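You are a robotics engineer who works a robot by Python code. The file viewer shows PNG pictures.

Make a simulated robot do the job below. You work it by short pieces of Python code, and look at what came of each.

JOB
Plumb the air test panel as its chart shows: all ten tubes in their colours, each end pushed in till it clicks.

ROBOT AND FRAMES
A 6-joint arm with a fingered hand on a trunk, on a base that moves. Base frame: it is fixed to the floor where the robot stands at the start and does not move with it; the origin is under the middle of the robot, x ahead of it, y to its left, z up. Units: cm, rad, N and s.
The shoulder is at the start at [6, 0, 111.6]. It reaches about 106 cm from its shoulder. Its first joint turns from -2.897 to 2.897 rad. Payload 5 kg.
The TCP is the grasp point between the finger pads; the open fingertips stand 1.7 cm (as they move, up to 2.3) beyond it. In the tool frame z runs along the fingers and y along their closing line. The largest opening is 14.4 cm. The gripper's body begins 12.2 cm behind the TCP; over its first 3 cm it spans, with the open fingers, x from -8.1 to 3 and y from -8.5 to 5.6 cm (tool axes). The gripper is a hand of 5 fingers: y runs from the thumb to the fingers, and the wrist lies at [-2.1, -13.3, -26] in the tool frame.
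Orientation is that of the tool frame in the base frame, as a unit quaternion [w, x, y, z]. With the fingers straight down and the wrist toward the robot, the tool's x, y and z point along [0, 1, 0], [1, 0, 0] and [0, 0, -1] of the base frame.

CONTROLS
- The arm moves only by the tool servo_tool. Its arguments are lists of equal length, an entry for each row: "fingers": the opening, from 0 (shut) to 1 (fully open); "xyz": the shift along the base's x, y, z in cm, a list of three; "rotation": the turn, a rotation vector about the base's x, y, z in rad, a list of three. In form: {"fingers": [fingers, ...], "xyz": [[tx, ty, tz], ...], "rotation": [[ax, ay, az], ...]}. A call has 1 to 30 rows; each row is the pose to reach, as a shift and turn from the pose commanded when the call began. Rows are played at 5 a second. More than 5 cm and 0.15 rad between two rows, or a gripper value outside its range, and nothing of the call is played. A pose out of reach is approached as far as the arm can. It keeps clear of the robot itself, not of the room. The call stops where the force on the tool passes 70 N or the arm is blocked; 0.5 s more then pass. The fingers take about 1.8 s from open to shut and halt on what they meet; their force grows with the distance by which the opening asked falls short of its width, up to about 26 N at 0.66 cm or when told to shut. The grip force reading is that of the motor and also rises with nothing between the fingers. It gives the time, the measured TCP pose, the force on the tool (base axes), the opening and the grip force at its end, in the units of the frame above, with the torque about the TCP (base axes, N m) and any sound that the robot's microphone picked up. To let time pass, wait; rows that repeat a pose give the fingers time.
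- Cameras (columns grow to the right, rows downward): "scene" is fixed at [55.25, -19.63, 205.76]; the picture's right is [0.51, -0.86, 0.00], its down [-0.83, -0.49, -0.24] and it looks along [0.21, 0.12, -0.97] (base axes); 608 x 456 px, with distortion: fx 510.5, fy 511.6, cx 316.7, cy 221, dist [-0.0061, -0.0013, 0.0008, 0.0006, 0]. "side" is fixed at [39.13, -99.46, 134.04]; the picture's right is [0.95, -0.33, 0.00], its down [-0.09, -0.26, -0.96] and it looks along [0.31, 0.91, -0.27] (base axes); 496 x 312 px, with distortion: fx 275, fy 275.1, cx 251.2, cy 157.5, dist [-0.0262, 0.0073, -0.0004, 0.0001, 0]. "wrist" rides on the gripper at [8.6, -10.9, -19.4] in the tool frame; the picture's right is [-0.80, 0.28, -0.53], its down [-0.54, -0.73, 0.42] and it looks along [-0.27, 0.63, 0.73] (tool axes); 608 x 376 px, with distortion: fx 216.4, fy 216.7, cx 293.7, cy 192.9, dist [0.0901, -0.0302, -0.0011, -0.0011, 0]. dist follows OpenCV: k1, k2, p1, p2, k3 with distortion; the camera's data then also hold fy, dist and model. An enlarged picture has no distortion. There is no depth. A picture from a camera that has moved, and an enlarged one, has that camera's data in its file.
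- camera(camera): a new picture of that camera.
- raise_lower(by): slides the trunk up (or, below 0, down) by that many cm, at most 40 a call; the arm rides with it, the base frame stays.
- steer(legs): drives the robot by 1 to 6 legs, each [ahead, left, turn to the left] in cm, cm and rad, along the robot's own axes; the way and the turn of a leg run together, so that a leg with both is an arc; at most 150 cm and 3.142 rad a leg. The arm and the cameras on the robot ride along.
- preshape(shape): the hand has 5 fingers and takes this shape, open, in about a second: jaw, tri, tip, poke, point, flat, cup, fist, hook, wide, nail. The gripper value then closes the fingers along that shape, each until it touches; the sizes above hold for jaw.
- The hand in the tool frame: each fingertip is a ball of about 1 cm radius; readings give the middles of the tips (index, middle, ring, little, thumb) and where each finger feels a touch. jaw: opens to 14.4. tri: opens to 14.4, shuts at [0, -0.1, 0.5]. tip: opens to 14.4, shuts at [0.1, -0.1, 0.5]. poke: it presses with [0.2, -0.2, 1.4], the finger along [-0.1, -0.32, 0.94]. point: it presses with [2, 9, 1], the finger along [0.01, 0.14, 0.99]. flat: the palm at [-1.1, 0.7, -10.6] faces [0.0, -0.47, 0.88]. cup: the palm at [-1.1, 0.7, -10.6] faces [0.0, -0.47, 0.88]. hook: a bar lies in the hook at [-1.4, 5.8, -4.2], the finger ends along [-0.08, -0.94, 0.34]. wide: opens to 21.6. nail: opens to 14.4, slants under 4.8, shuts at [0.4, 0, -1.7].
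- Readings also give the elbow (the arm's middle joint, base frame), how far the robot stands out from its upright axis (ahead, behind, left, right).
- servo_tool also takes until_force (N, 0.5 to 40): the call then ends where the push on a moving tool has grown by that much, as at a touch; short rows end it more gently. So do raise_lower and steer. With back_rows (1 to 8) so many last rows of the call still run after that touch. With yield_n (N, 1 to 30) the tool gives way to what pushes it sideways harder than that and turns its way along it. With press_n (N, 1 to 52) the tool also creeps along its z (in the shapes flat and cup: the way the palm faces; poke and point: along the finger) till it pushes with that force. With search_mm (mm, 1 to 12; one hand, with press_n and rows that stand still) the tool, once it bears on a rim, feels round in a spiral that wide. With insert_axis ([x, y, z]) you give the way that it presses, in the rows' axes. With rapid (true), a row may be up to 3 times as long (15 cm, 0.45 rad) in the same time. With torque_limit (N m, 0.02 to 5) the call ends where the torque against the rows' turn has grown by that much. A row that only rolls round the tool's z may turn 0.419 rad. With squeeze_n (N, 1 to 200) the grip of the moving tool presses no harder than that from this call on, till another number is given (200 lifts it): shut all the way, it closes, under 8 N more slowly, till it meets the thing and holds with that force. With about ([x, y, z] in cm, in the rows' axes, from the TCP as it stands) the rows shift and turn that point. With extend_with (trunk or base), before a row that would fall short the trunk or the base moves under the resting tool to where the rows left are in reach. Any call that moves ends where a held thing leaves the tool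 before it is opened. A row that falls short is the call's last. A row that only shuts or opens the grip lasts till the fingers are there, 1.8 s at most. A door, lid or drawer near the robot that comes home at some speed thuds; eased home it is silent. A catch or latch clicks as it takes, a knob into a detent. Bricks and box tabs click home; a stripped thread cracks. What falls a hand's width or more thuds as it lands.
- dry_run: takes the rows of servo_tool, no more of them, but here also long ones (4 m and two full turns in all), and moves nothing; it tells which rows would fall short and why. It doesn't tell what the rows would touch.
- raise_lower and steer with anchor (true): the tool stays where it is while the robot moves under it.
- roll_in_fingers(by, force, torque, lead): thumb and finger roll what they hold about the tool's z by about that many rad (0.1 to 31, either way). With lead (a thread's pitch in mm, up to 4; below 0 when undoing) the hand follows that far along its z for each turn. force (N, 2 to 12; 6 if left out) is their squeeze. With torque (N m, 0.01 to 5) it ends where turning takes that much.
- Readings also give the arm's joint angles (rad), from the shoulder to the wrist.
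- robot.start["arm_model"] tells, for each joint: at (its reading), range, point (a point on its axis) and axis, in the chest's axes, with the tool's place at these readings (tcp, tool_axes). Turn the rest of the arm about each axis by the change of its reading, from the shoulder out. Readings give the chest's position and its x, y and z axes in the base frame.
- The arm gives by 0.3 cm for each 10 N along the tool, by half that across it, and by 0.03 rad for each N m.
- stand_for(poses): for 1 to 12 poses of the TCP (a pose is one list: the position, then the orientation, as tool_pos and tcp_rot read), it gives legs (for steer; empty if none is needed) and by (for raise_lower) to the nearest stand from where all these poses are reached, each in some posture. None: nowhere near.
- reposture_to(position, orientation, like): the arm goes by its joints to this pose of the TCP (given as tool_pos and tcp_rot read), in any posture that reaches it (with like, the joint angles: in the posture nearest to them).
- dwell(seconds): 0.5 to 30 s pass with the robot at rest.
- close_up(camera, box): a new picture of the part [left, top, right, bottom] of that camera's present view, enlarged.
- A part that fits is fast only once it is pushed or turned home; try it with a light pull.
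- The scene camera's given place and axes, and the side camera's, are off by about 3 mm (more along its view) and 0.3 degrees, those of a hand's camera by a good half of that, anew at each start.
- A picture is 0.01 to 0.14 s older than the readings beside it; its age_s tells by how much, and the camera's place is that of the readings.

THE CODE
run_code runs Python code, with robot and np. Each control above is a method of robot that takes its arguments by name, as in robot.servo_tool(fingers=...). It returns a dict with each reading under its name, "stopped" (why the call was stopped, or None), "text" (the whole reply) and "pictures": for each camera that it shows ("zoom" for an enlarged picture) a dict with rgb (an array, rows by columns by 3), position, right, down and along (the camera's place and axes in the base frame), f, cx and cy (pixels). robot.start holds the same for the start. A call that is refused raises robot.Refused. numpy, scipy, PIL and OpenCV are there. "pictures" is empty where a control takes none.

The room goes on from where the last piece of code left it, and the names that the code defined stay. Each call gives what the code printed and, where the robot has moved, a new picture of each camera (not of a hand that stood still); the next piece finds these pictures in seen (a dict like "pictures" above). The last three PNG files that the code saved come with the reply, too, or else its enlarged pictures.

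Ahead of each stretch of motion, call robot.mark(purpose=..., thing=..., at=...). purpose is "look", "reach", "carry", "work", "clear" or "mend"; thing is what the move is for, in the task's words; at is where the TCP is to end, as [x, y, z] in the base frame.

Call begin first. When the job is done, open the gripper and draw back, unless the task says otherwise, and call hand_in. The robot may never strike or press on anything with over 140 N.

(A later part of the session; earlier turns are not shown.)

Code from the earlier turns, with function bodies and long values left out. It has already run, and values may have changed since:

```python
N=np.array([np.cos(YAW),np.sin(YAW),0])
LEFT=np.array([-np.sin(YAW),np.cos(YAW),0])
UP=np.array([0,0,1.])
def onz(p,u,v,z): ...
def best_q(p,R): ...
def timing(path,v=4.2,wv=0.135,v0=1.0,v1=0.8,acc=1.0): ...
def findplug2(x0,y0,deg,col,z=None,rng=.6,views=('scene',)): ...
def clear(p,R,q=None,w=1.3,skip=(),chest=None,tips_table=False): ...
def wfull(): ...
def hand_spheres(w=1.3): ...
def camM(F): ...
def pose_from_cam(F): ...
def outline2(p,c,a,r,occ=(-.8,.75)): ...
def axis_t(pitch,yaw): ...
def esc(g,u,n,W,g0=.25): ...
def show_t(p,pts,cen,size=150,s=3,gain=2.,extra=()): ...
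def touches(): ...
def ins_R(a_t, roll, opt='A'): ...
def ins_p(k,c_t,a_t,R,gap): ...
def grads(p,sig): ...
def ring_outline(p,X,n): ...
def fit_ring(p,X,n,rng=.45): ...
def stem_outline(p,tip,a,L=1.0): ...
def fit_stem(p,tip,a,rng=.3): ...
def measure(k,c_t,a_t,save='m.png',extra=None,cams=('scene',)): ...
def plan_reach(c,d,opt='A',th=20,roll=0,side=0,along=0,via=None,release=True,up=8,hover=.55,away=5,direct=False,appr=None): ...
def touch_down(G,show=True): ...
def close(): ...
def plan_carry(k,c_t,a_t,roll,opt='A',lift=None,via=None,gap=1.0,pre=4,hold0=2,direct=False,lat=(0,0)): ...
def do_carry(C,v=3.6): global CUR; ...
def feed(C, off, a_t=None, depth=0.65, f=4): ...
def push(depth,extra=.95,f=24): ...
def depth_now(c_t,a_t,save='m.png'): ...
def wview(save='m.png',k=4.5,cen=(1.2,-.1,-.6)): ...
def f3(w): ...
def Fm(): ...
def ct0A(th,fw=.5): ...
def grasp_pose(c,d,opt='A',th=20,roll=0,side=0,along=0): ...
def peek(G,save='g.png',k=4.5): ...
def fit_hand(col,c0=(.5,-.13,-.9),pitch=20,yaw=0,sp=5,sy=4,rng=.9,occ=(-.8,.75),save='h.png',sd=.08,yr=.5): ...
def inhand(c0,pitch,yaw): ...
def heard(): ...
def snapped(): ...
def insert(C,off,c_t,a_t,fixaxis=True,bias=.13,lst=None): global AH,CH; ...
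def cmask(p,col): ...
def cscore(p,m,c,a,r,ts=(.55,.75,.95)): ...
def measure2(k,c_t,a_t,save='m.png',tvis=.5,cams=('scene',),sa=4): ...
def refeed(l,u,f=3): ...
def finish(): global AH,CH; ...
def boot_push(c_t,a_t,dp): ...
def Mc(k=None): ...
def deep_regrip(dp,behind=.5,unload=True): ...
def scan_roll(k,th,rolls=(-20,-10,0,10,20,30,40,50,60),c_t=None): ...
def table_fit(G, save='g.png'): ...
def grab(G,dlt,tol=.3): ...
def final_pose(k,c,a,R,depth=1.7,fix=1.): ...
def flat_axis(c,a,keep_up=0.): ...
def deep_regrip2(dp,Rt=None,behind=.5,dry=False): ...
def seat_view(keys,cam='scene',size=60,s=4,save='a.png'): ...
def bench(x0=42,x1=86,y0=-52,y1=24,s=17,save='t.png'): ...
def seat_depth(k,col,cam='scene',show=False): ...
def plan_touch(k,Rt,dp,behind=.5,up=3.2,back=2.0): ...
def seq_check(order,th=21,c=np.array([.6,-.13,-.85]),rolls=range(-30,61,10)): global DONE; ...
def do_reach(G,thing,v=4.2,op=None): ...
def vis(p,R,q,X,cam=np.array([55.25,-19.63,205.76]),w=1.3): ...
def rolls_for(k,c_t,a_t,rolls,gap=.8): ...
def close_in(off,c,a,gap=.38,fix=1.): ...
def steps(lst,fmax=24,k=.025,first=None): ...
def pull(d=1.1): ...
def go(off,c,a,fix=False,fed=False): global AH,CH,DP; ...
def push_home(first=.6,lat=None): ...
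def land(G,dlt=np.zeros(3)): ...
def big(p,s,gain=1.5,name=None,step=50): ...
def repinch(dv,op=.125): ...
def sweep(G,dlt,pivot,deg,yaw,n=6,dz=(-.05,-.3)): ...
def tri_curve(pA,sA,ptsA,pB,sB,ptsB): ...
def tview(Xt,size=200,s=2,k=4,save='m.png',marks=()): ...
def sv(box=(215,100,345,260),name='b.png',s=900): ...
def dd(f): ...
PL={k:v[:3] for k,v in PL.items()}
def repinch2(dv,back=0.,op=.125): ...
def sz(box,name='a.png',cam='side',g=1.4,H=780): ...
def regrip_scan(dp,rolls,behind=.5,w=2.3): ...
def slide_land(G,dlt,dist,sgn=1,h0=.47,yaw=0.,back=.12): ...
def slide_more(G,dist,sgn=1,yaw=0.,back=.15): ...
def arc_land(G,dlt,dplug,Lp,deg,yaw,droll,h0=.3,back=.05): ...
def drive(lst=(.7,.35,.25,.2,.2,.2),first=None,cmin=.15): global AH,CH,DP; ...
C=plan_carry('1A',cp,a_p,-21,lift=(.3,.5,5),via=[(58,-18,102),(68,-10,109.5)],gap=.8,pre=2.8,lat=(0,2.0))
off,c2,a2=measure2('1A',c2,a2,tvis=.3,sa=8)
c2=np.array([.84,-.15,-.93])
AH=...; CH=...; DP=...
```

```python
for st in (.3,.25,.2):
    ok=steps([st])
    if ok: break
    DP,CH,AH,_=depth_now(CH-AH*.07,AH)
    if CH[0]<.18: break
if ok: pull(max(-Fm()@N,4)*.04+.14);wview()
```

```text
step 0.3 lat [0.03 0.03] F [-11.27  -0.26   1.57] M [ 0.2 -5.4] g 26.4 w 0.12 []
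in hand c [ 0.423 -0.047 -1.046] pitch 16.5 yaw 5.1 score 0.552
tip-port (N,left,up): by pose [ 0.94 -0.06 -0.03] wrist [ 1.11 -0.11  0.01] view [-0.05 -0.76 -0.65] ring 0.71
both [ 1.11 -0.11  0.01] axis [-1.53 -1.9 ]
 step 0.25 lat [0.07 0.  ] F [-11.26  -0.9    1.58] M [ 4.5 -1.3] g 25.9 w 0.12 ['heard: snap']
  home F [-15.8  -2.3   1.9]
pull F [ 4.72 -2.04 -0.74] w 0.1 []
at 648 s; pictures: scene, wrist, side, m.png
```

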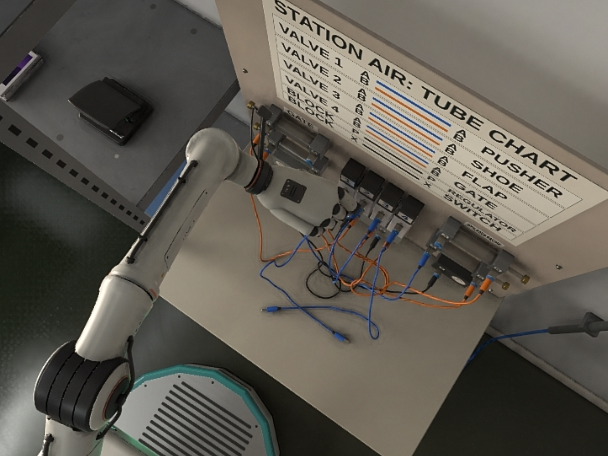

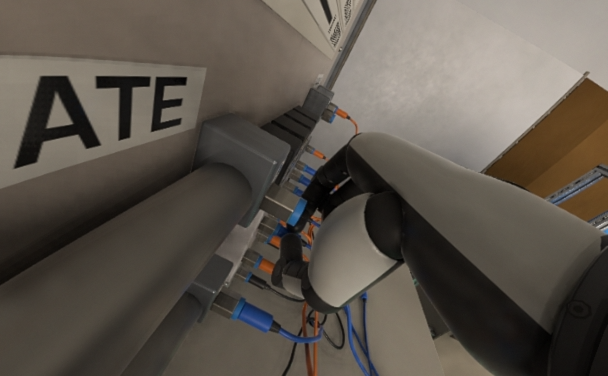

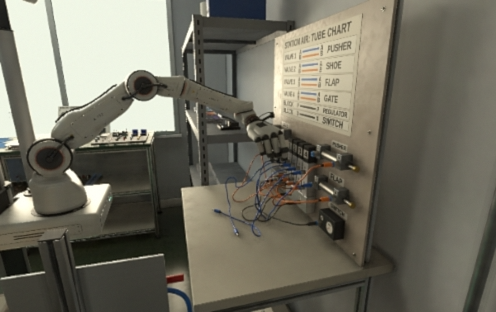

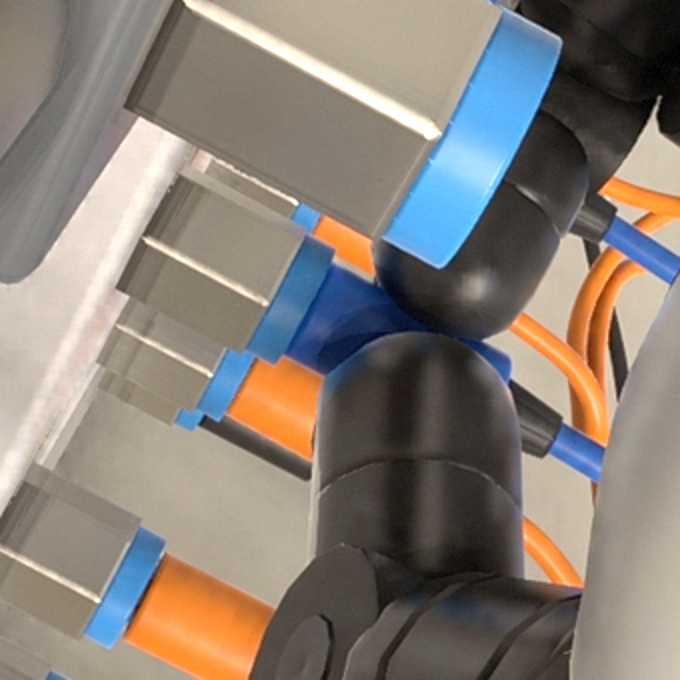

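```python
bench(50,86,-36,10,23)
xa=onz(seen['scene'],341,338,86.52);xb=onz(seen['scene'],271,310,86.52)
PL['b4b']=findplug2(xa[0],xa[1],-88,'b')[:3];PL['b1l']=findplug2(xb[0],xb[1],120,'b')[:3];print(PL['b4b'],PL['b1l'])
sz([200,165,320,245],'a.png');
```

```text
(array([ 60.33 , -22.553,  86.52 ]), np.float64(-92.1367020907234), np.float64(0.4362159327794527)) (array([57.682, -6.214, 86.52 ]), np.float64(127.26787720864179), np.float64(0.3950400348608735))
at 648 s; pictures: t.png, a.png
```

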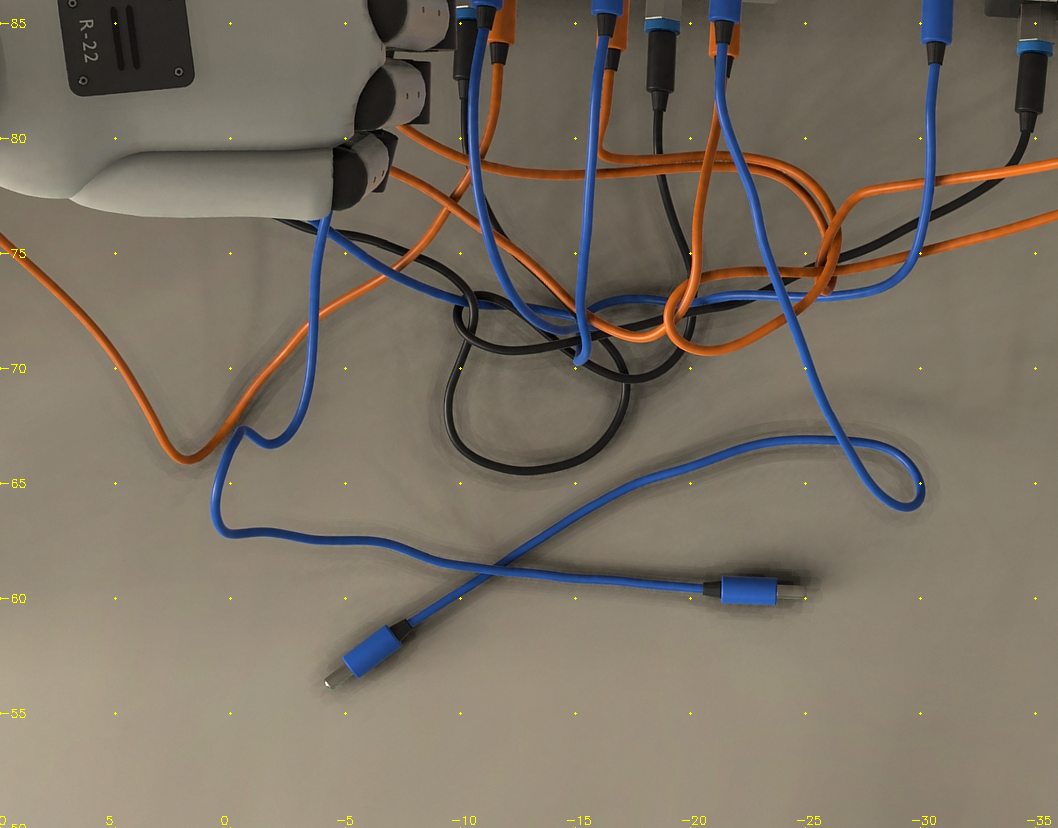

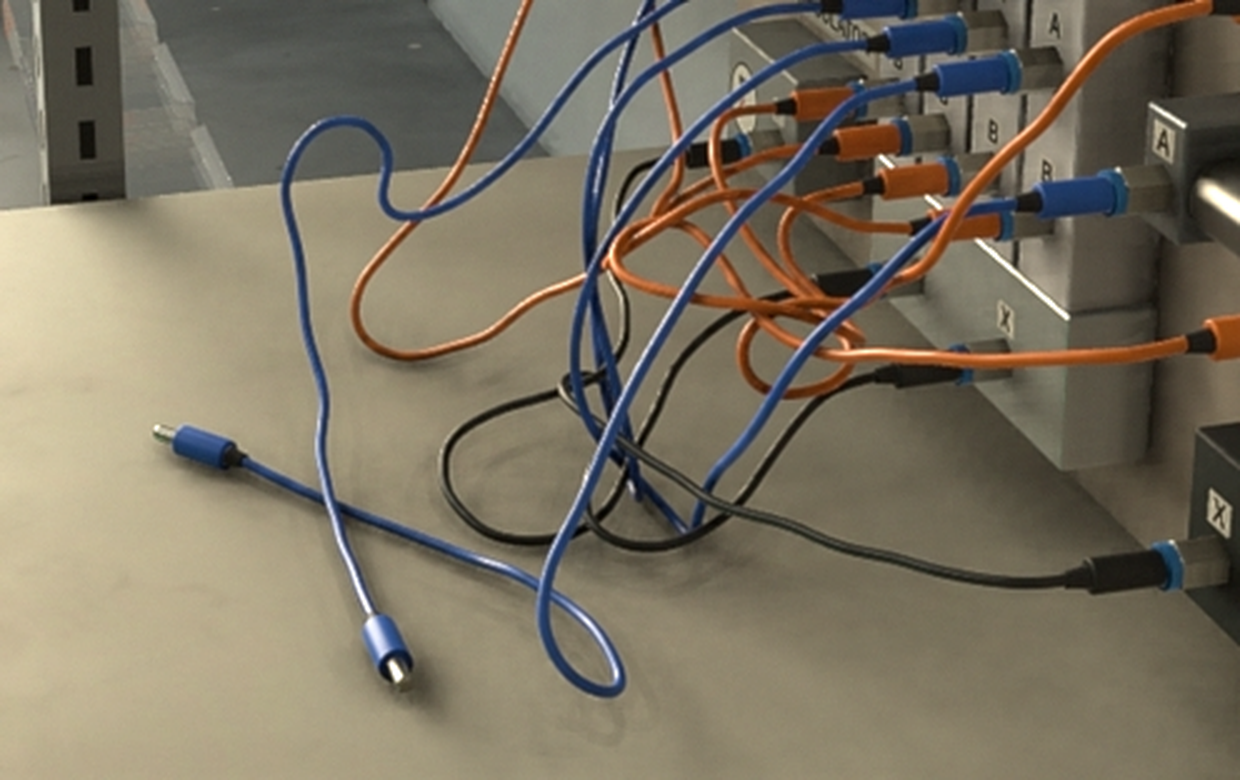

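```python
c,d,_=PL['b4b']
for dy in (0,10,15,20,25):
    pg,Rg=grasp_pose(c,d+dy,'A',21,4)
    try:
        q=best_q(pg,Rg);q=q[0] if isinstance(q,tuple) else q
        S=hand_spheres(2.3);Cw=S[:,:3]@Rg.T+pg
        print(dy,clear(pg,Rg,q,2.3),np.round(q,2),'max x',(Cw[:,0]+S[:,3]).max().round(1))
    except Exception as e: print(dy,e)
G=plan_reach(c,d+15,'A',21,4,side=0,up=8,away=5,via=[(67,-14,108)],hover=.8,release=True,along=-.05,appr=(-2,0,0));G['side']=0
rows=timing(G['path'],v=4.2,v0=.8,v1=.5,acc=.8)
print([ (np.round(r[0],0).tolist(),int(np.degrees(np.arctan2(r[1][1,0],r[1][0,0])))) for r in rows[::2]],rows[-1][0])
```

```text
0 (2.03, 'table', 10) [ 0.17  0.93  0.    1.23 -0.97  1.89  2.65] max x 77.8
10 (2.03, 'table', 10) [ 0.15  0.87  0.    1.35 -0.99  1.75  2.63] max x 75.7
15 (2.03, 'table', 10) [ 0.14  0.83  0.    1.41 -1.    1.68  2.61] max x 74.5
20 (2.03, 'table', 10) [ 0.13  0.8   0.    1.47 -1.01  1.61  2.6 ] max x 73.3
25 (2.03, 'table', 10) [ 0.12  0.77  0.    1.53 -1.02  1.54  2.59] max x 72.1
{'ok': True, 'L': np.float64(43.3), 'rot': 1.45, 'margin': np.float64(0.4), 'j6min': np.float64(1.62), 'j4min': np.float64(1.08), 'clear': (0.65, 'SA', 2), 'at': 0.0, 'q': array([ 0.14,  0.82,  1.41, -1.  ,  1.69,  2.6 ])}
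at grasp (2.03, 'table', 10)
[([82.0, -8.0, 104.0], 5), ([77.0, -8.0, 106.0], 3), ([72.0, -11.0, 107.0], -9), ([67.0, -14.0, 107.0], -24), ([64.0, -17.0, 103.0], -40), ([62.0, -19.0, 99.0], -57), ([59.0, -22.0, 94.0], -72), ([60.0, -22.0, 89.0], -78), ([60.0, -22.0, 86.0], -78)] [ 60.19  -22.332  86.413]
at 648 s; pictures: none, as the robot has not moved
```

```python
do_reach(G,'blue tube end')
dlt=table_fit(G)
print(seat_depth('1A','b'))
```

```text
t 653.7 p [60.23, -22.36, 86.29] F [-0.6, 0.2, 0.5] w 2.31 g 0.1 tips [0.32, 2.24, -1.58] [0.25, -2.13, -1.77] q [0.14, 0.819, 0.0, 1.41, -1.0, 1.686, 2.602] stop None ["joints allow a turn about the tool's z of: [0.698, -2.618]"]
in hand c [ 0.219  0.052 -0.243] pitch 21.0 yaw 15.9 score 0.619
offset fwd,left -0.08 -0.19
(np.float64(1.19), np.float64(0.68), np.float64(0.61))
at 654 s; pictures: scene, wrist, side, g.png
```

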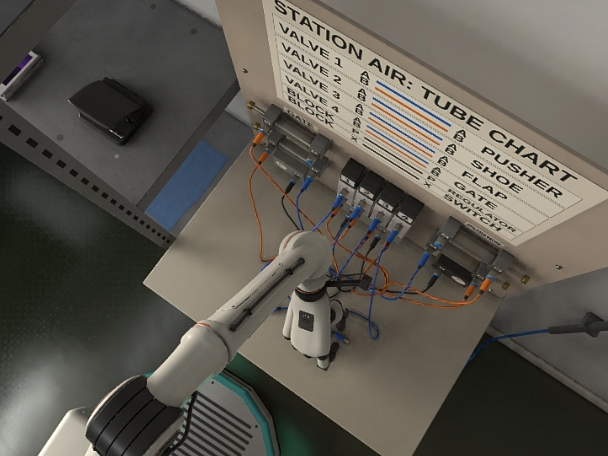

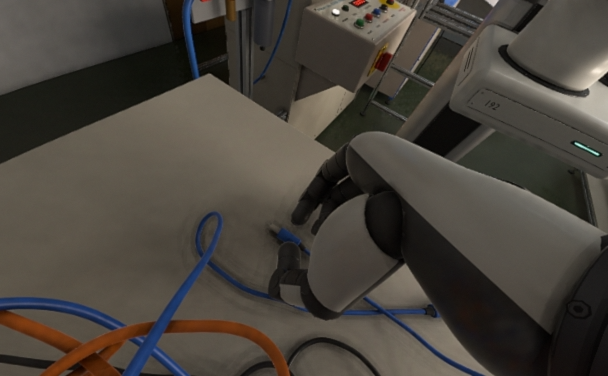

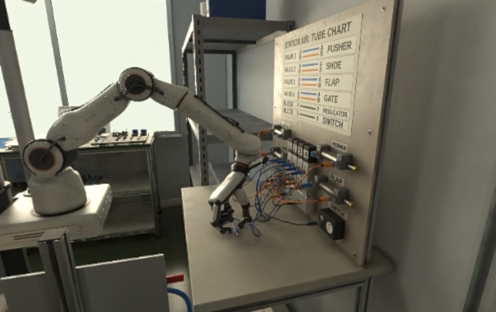

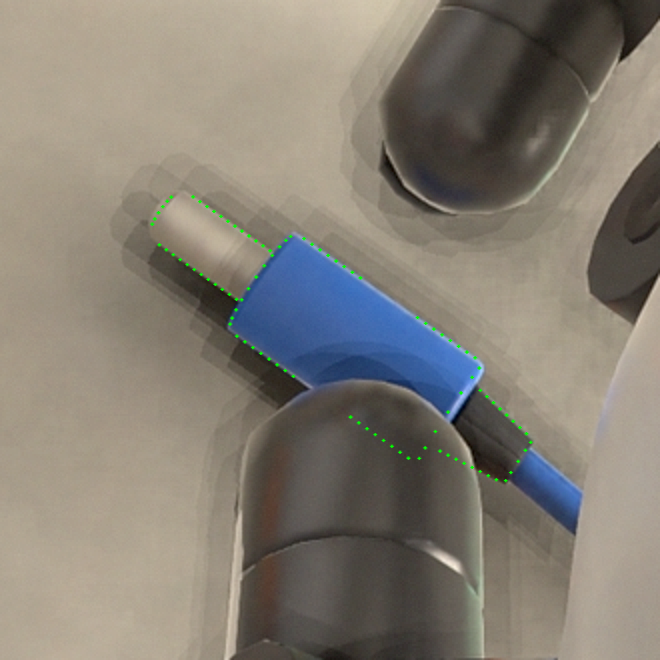

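```python
r_=grab(G,dlt*.8);print(r_)
if r_ is not None: rolls_for('PA',r_[0],axis_t(20,2),(-20,-10,0,10,20))
```

```text
t 655.3 p [60.0, -22.34, 85.62] F [0.7, -0.6, -0.3] w 2.26 g 0.1 tips [0.42, 2.18, -1.62] [0.25, -2.13, -1.77] q [0.138, 0.824, 0.0, 1.421, -0.993, 1.67, 2.616] stop stopped in row 5: the force on the tool changed by as much as was asked; the commanded pose now lies on the row's line, as far along as the tool got ['touch: [[-0.47, 2.64, -0.83], -, -, -, -]', "joints allow a turn about the tool's z of: [0.698, -2.618]", "stopped in row 5: the force on the tool changed by as much as was asked; the commanded pose now lies on the row's line, as far along as the tool got"]
plan z 85.61
t 657.5 p [60.11, -22.27, 85.58] F [-0.1, 0.5, 1.8] w 0.47 g 5.8 tips [0.5, 1.11, -1.61] [0.29, -1.46, -1.84] q [0.138, 0.827, 0.0, 1.419, -0.993, 1.67, 2.616] stop None ['mean force: [0.19, 0.3, 2.52]', 'touch: [[0.39, 0.39, -1.03], -, -, -, [0.16, -0.72, -1.24]]', "joints allow a turn about the tool's z of: [0.698, -2.618]"]
in hand c [ 0.647 -0.054 -0.824] pitch 21.3 yaw 3.1 score 0.673
(array([ 0.647, -0.054, -0.824]), array([0.931, 0.053, 0.362]))
-20 (2.38, 'cyl-1112a', 5) (3.0, 'cyl-1112a', 5) vis (0.8, 5) (1.6, 5) [ 0.13  0.68  1.16 -1.46  1.26  1.62]
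-10 (2.39, 'cyl-1112a', 5) (3.04, 'cyl-1112a', 5) vis (0.8, 21) (1.8, 21) [ 0.18  0.67  1.09 -1.23  1.24  1.49]
0 (2.41, 'cyl-1112a', 5) (3.07, 'cyl-1112', 6) vis (0.9, 21) (1.9, 21) [ 0.24  0.69  1.   -1.    1.25  1.34]
10 (2.42, 'cyl-1112a', 5) (3.07, 'cyl-1112', 6) vis (1.0, 23) (1.8, 23) [ 0.3   0.73  0.9  -0.79  1.32  1.18]
20 (2.43, 'cyl-1112a', 0) (2.54, 'PB', 7) vis (0.1, 28) (-0.5, 28) [ 0.36  0.79  0.77 -0.62  1.43  1.03]
at 658 s; pictures: scene, wrist, side, h.png
```

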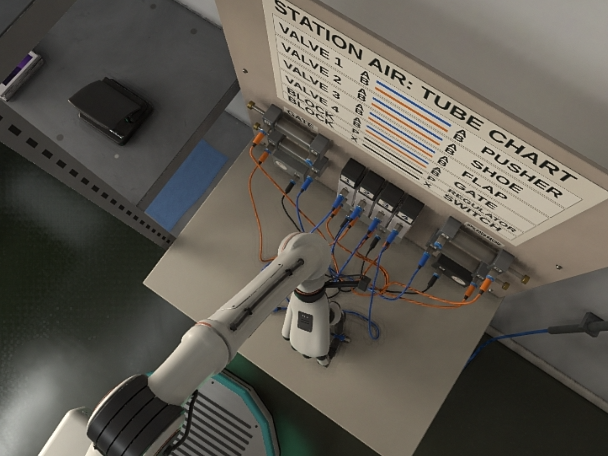

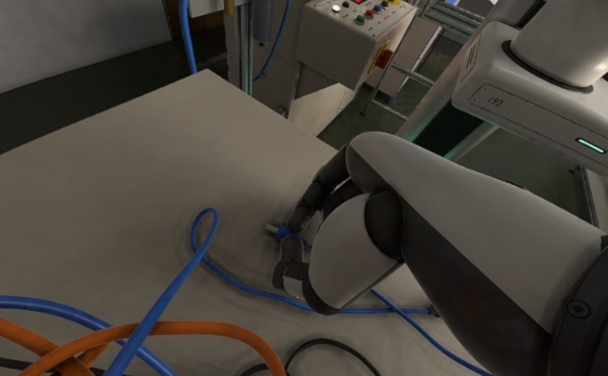

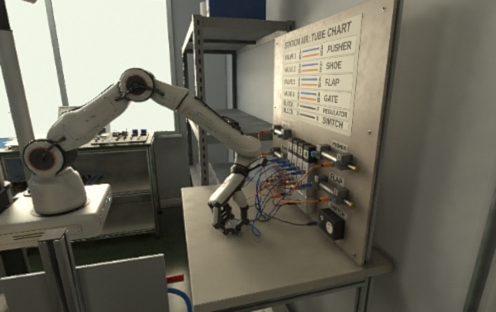

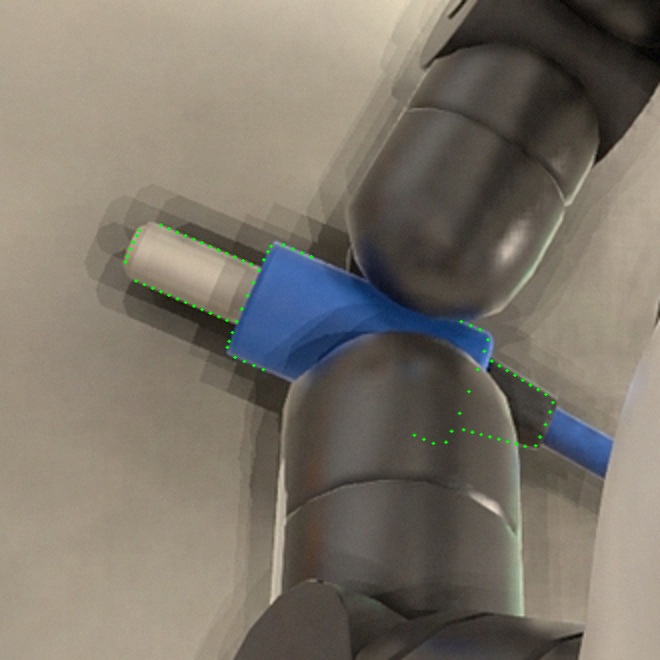

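```python
c_t,a_t=r_
cp=c_t+[.12,-.08,-.08];a_p=axis_t(19,4)
C=plan_carry('PA',cp,a_p,-8,lift=(-1,0,6),via=[(61,-25,106),(69,-28.5,113.5)],gap=.8,pre=3.5,lat=(0,1.0))
do_carry(C)
c_t,a_t=inhand(cp,19,4)
off,c2,a2=measure2('PA',c_t,a_t,tvis=.3,sa=8)
```

```text
{'ok': True, 'L': np.float64(41.7), 'rot': 1.42, 'margin': np.float64(0.39), 'j6min': np.float64(1.15), 'j4min': np.float64(1.21), 'clear': (1.97, 'table', 10), 'at': 0.0, 'q': array([ 0.21,  0.59,  1.21, -1.17,  1.18,  1.47])}
seated (2.4, 'cyl-1112', 6)
t 661.5 p [78.94, -29.73, 111.42] F [0.3, -0.6, 0.0] w 0.38 g 11.7 tips [0.53, 0.96, -1.66] [0.3, -1.36, -1.76] q [0.208, 0.586, 0.0, 1.213, -1.169, 1.176, 1.47] stop None ['touch: [[0.46, 0.35, -1.09], -, -, -, [0.21, -0.7, -1.03]]', "joints allow a turn about the tool's z of: [0.698, -0.873]"]
in hand c [ 0.755 -0.121 -0.939] pitch 17.2 yaw 1.9 score 0.632
tip-port wrist only [-0.81 -0.21 -0.03] joint [-0.84 -0.16  0.03] axis deg (left,up) [-0.82 -2.92] was [2.24 1.3 ] c [ 0.82 -0.27 -1.2 ] score 1.11
at 662 s; pictures: scene, wrist, side, m.png
```

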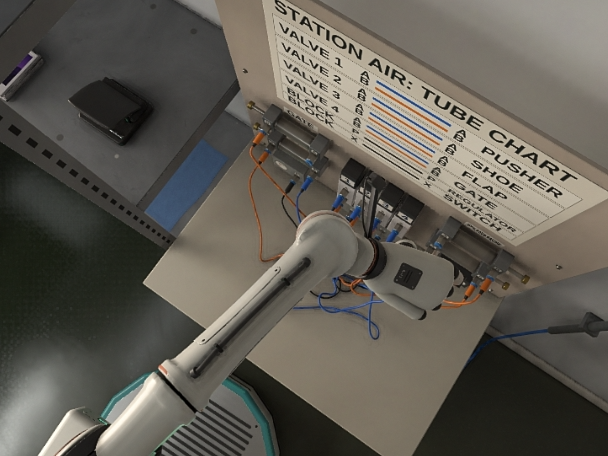

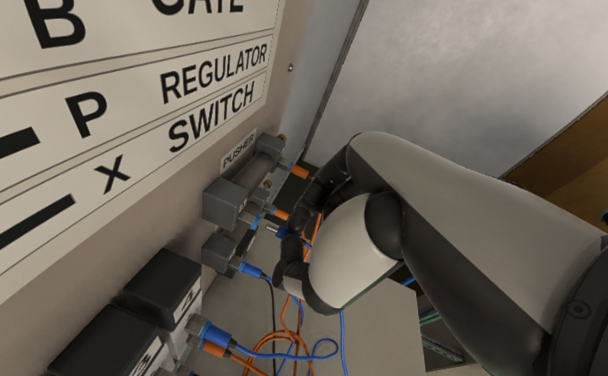

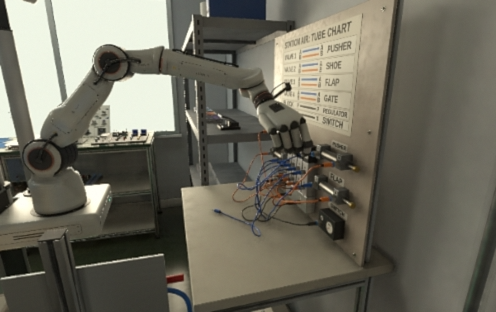

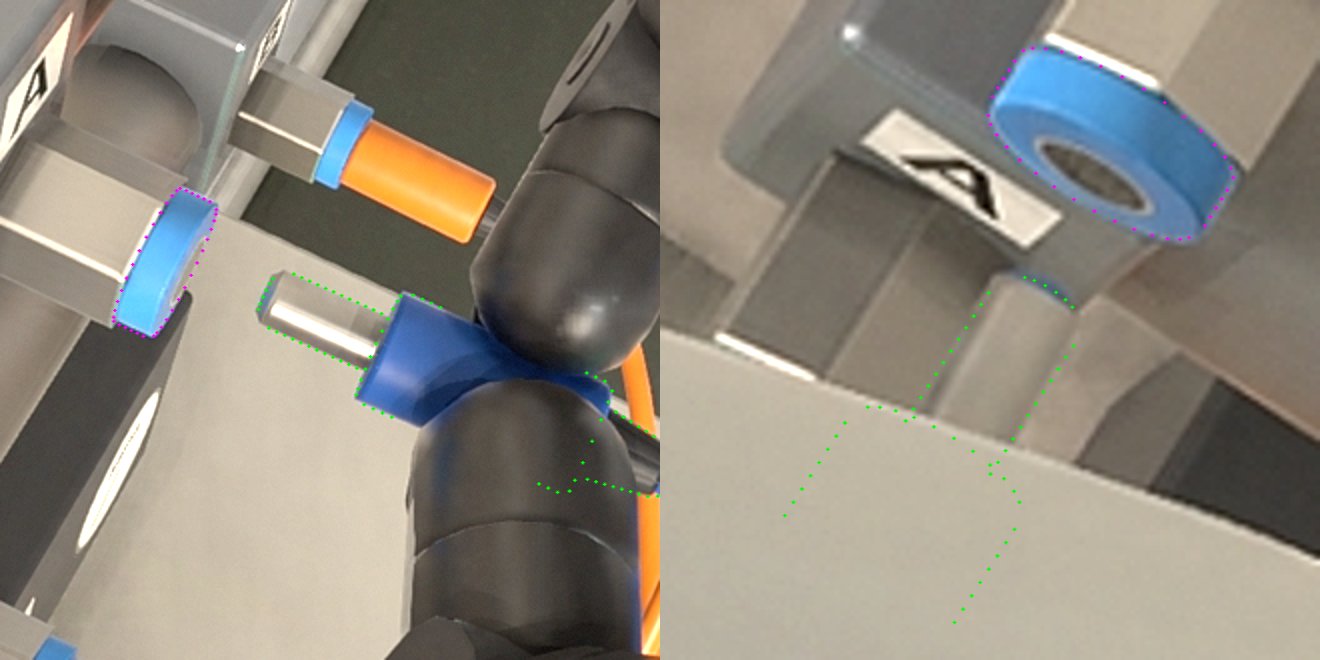

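```python
C['c_t']=c2
feed(C,N*-.83+LEFT*-.15+UP*.03,None,depth=.55,f=3.5)
am=axis_t(20,2)
dp,CH,AH,_=depth_now(c2,am);seat_view(['PA'],size=50,s=6)
```

```text
t 663.2 p [79.99, -29.34, 111.33] F [-3.1, 0.0, -0.4] w 0.34 g 20.7 tips [0.45, 1.01, -1.63] [0.3, -1.36, -1.76] q [0.201, 0.627, 0.0, 1.15, -1.168, 1.201, 1.447] stop None ['touch: [[0.28, 0.38, -1.04], -, -, -, [0.25, -0.57, -0.98]]', "joints allow a turn about the tool's z of: [0.524, -0.873]"]
in hand c [ 0.83  -0.251 -1.194] pitch 20.5 yaw 4.4 score 0.568
tip-port (N,left,up): by pose [0.21 0.27 0.01] wrist [0.35 0.1  0.15] view [ 0.06 -0.59 -0.8 ] ring 0.74
both [0.35 0.1  0.15] axis [-0.72 -1.54]
at 663 s; pictures: scene, wrist, side, m.png, a.png
```

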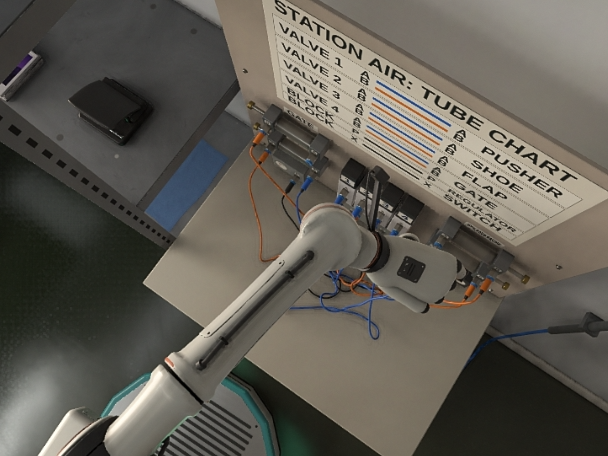

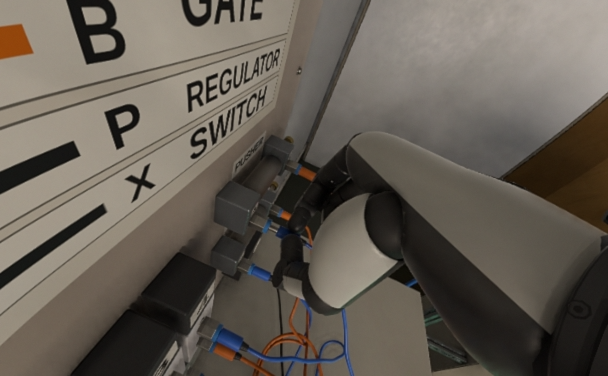

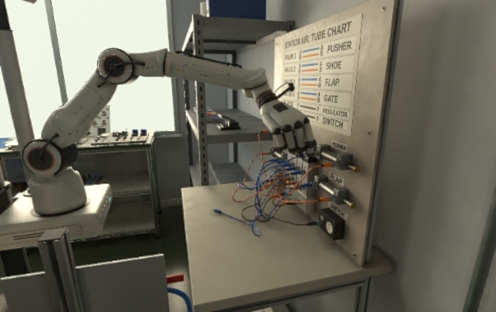

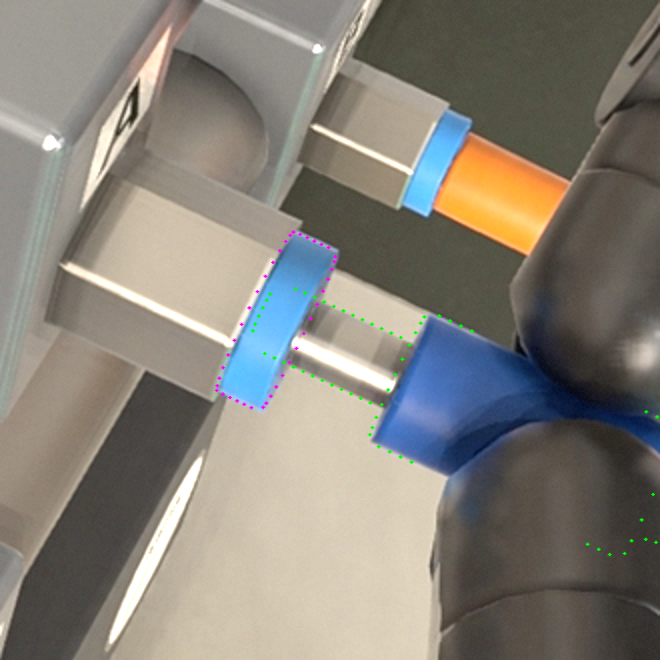

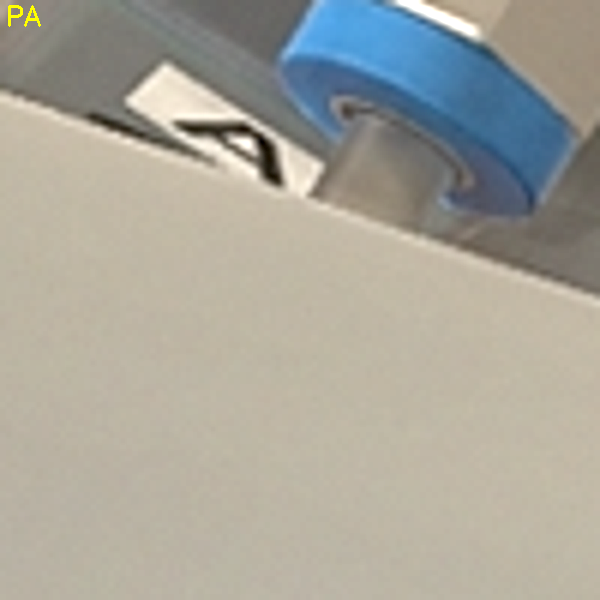

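```python
ok=drive(lst=(.65,.35,.25,.2,.2,.2))
```

```text
step 0.65 lat [0. 0.] F [-9.62 -0.06  0.77] M [ 3.1 -3.6] g 25.9 w 0.32 []
in hand c [ 0.729 -0.231 -1.22 ] pitch 20.8 yaw 3.3 score 0.547
tip-port (N,left,up): by pose [ 0.69  0.17 -0.02] wrist [0.7  0.05 0.08] view [ 0.04 -0.59 -0.81] ring 0.78
both [0.7  0.05 0.08] axis [ 0.32 -1.99]
  dp 0.7 slip 0.1
 step 0.35 lat [0.04 0.03] F [-13.36  -0.25   0.06] M [ 1.6 -6. ] g 26.2 w 0.29 []
in hand c [ 0.636 -0.227 -1.241] pitch 20.3 yaw 2.4 score 0.535
tip-port (N,left,up): by pose [0.85 0.14 0.18] wrist [0.87 0.13 0.19] view [ 0.03 -0.59 -0.81] ring 0.8
both [0.87 0.13 0.19] axis [ 1.18 -1.57]
  dp 0.87 slip 0.2
 step 0.25 lat [0.07 0.02] F [-9.82 -1.85  0.5 ] M [ 1.8 -1.4] g 26.2 w 0.29 ['heard: snap']
  home F [-14.99  -0.65   0.7 ]
pull F [ 4.36 -2.56 -0.29] w 0.27 []
at 668 s; pictures: scene, wrist, side, m.png
```

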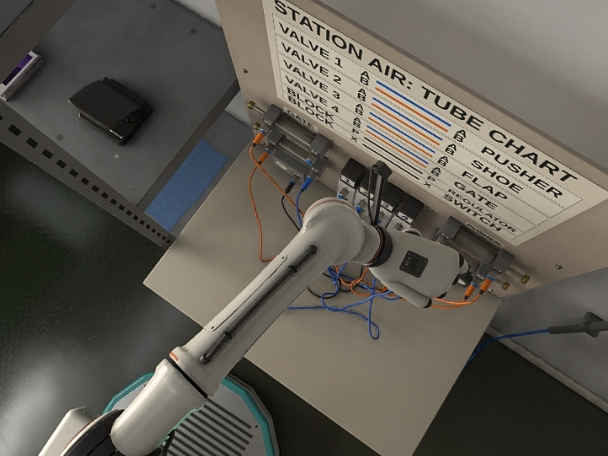

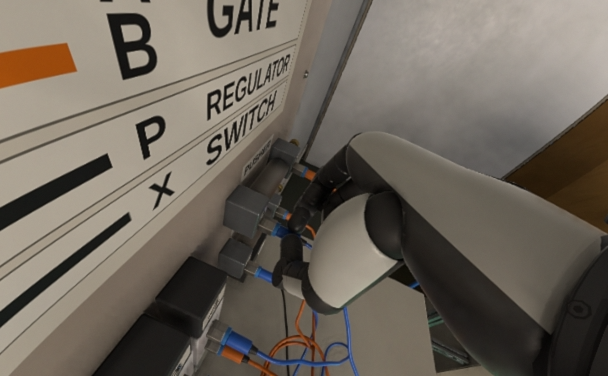

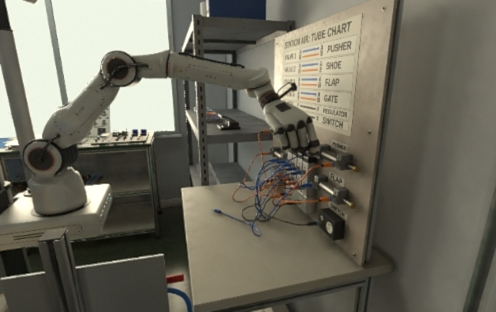

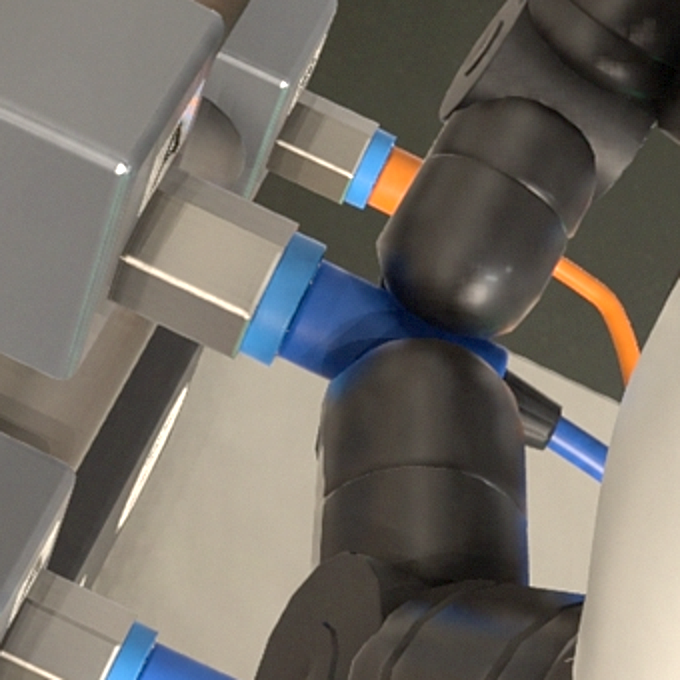

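```python
c,d,_=PL['b1l']
G=plan_reach(c,d,'A',21,4,side=0,up=7,away=5,via=[(65,-22,114),(57,-10,102)],hover=.8,release=True,along=-.08);G['side']=0
do_reach(G,'blue tube end')
dlt=table_fit(G)
print(seat_depth('PA','b'))
```

```text
{'ok': True, 'L': np.float64(53.2), 'rot': 2.41, 'margin': np.float64(0.77), 'j6min': np.float64(1.11), 'j4min': np.float64(1.12), 'clear': (2.77, 'cyl-1112', 6), 'at': 0.0, 'q': array([ 0.43,  0.61,  1.8 ,  0.57,  1.11, -1.84])}
at grasp (2.03, 'table', 10)
t 675.8 p [57.81, -6.22, 86.62] F [0.4, 0.5, -0.6] w 2.31 g 0.0 tips [0.22, 2.14, -1.64] [0.32, -2.19, -1.9] q [0.426, 0.609, 0.0, 1.784, 0.559, 1.119, -1.834] stop None ["joints allow a turn about the tool's z of: [0.698, -1.047]"]
in hand c [ 0.187 -0.096  0.199] pitch 21.1 yaw 0.5 score 0.637
offset fwd,left 0.06 0.02
(np.float64(1.17), np.float64(0.64), np.float64(0.62))
at 676 s; pictures: scene, wrist, side, g.png
```

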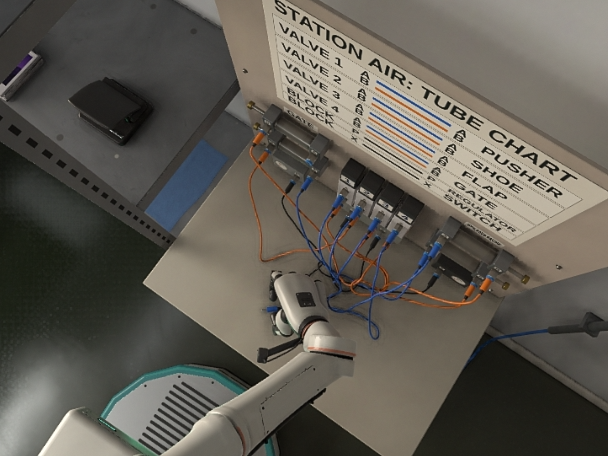

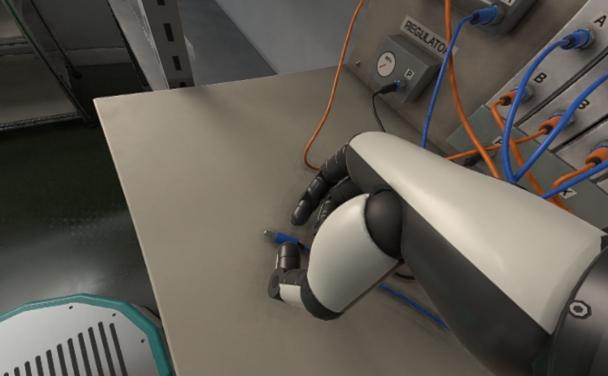

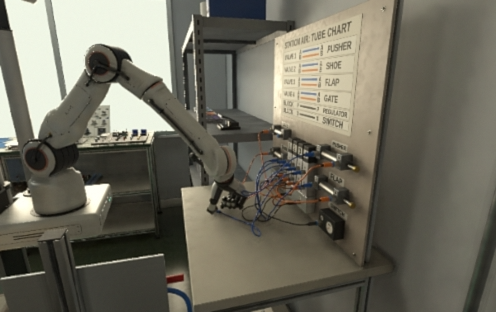

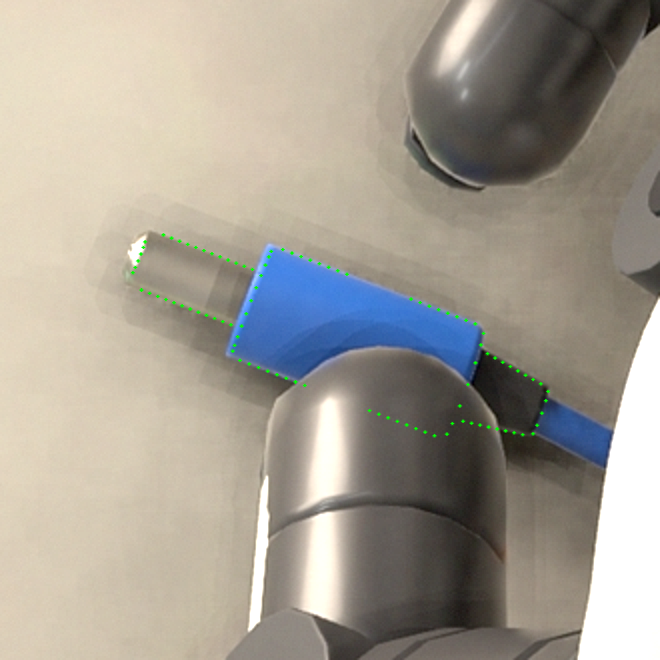

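```python
r_=grab(G,dlt*.7);print(r_)
if r_ is not None: rolls_for('GA',r_[0],axis_t(19,3),(-10,-5,0,5,10,15,20,30))
```

```text
t 677.5 p [57.93, -6.12, 85.6] F [-0.2, 0.0, 2.4] w 2.22 g 0.0 tips [0.36, 2.1, -1.7] [0.32, -2.19, -1.9] q [0.424, 0.627, 0.0, 1.782, 0.576, 1.103, -1.847] stop stopped in row 5: the force on the tool changed by as much as was asked; the commanded pose now lies on the row's line, as far along as the tool got ['touch: [[-0.37, 2.59, -0.83], -, -, -, -]', "joints allow a turn about the tool's z of: [0.698, -1.047]", "stopped in row 5: the force on the tool changed by as much as was asked; the commanded pose now lies on the row's line, as far along as the tool got"]
plan z 85.61
t 679.7 p [57.92, -6.16, 85.56] F [1.3, -0.8, 1.6] w 0.4 g 5.6 tips [0.53, 1.05, -1.6] [0.29, -1.54, -1.73] q [0.424, 0.628, 0.0, 1.782, 0.572, 1.103, -1.845] stop None ['mean force: [0.13, -0.6, 2.33]', 'touch: [[0.25, 0.3, -1.18], -, -, -, [0.27, -0.67, -1.12]]', "joints allow a turn about the tool's z of: [0.698, -1.047]"]
in hand c [ 0.596 -0.113 -0.788] pitch 21.2 yaw -1.3 score 0.608
(array([ 0.596, -0.113, -0.788]), array([ 0.932, -0.023,  0.361]))
-10 (2.31, 'cyl1112a', 5) (2.96, 'cyl1112a', 5) vis (0.1, 5) (1.1, 5) [-0.25  0.78  0.91 -1.41  1.71  1.5 ]
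-5 (2.32, 'cyl1112a', 5) (2.87, 'valves', 6) vis (0.3, 5) (1.2, 5) [-0.22  0.76  0.92 -1.3   1.67  1.5 ]
0 (2.33, 'cyl1112a', 5) (2.72, 'valves', 6) vis (0.9, 5) (1.7, 5) [-0.19  0.74  0.92 -1.2   1.63  1.5 ]
5 (2.28, 'valves', 6) (2.61, 'valves', 6) vis (0.7, 21) (1.7, 21) [-0.16  0.72  0.93 -1.1   1.6   1.49]
10 (2.21, 'valves', 6) (2.57, 'valves', 6) vis (0.5, 21) (1.5, 21) [-0.13  0.7   0.94 -1.    1.56  1.48]
15 (2.19, 'valves', 6) (2.56, 'valves', 6) vis (0.6, 21) (1.6, 21) [-0.1   0.68  0.95 -0.89  1.53  1.46]
20 (2.18, 'valves', 6) (2.56, 'valves', 6) vis (1.0, 21) (1.9, 21) [-0.07  0.67  0.96 -0.79  1.5   1.44]
30 (2.21, 'valves', 6) (2.59, 'valves', 6) vis (0.5, 23) (1.4, 23) [ 0.    0.66  0.97 -0.57  1.45  1.38]
at 680 s; pictures: scene, wrist, side, h.png
```

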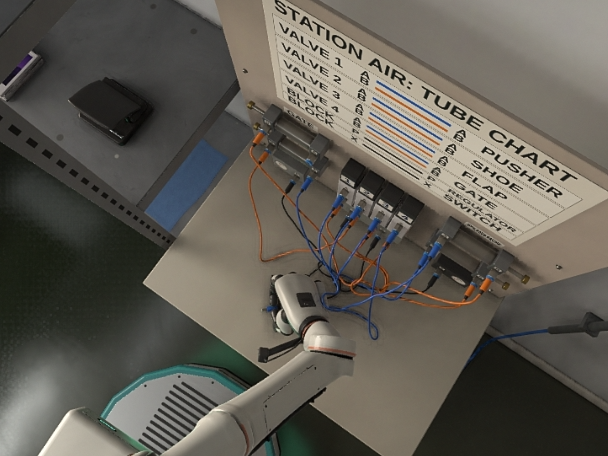

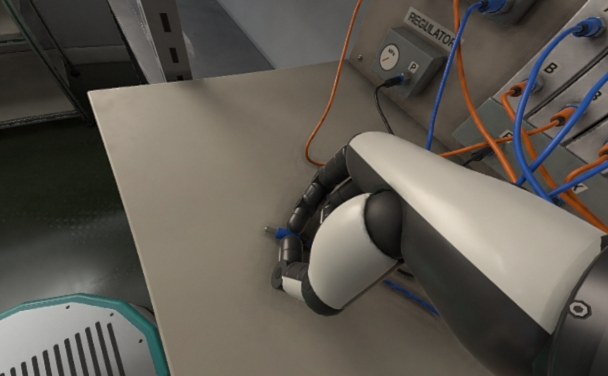

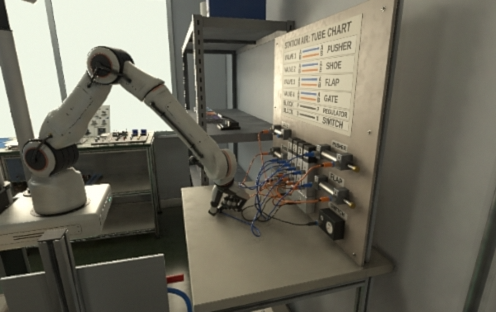

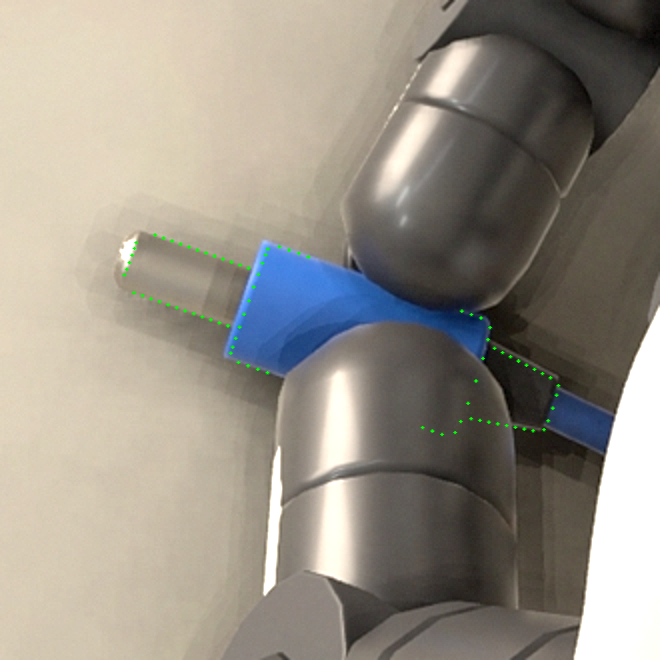

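```python
c_t,a_t=r_
cp=c_t+[.12,-.06,-.08];a_p=axis_t(20,2)
C=plan_carry('GA',cp,a_p,2,lift=(0,0,6),via=[(60,-5,104),(69,-2,113.5)],gap=.8,pre=3.5,lat=(0,1.0))
do_carry(C)
c_t,a_t=inhand(cp,20,2)
off,c2,a2=measure2('GA',c_t,a_t,tvis=.3,sa=8)
```

```text
{'ok': True, 'L': np.float64(43.3), 'rot': 2.51, 'margin': np.float64(0.78), 'j6min': np.float64(1.1), 'j4min': np.float64(1.1), 'clear': (1.96, 'table', 10), 'at': 0.0, 'q': array([-0.19,  0.62,  1.1 , -1.16,  1.56,  1.6 ])}
seated (2.46, 'valves', 6)
t 685.9 p [80.78, -0.47, 111.4] F [0.8, -0.9, 0.4] w 0.12 g 11.6 tips [0.47, 1.07, -1.51] [0.21, -1.46, -1.79] q [-0.192, 0.625, 0.0, 1.1, -1.157, 1.553, 1.606] stop None ['touch: [[0.14, 0.5, -0.76], -, -, -, [-0.04, -0.74, -0.84]]', "joints allow a turn about the tool's z of: [0.524, -1.222]"]
in hand c [ 0.774 -0.166 -0.837] pitch 17.8 yaw 0.3 score 0.611
tip-port wrist only [-0.53 -0.05 -0.04] joint [-0.58 -0.12 -0.15] axis deg (left,up) [-1.21 -0.26] was [1.58 2.47] c [ 0.73 -0.22 -0.87] score 1.2
at 686 s; pictures: scene, wrist, side, m.png
```

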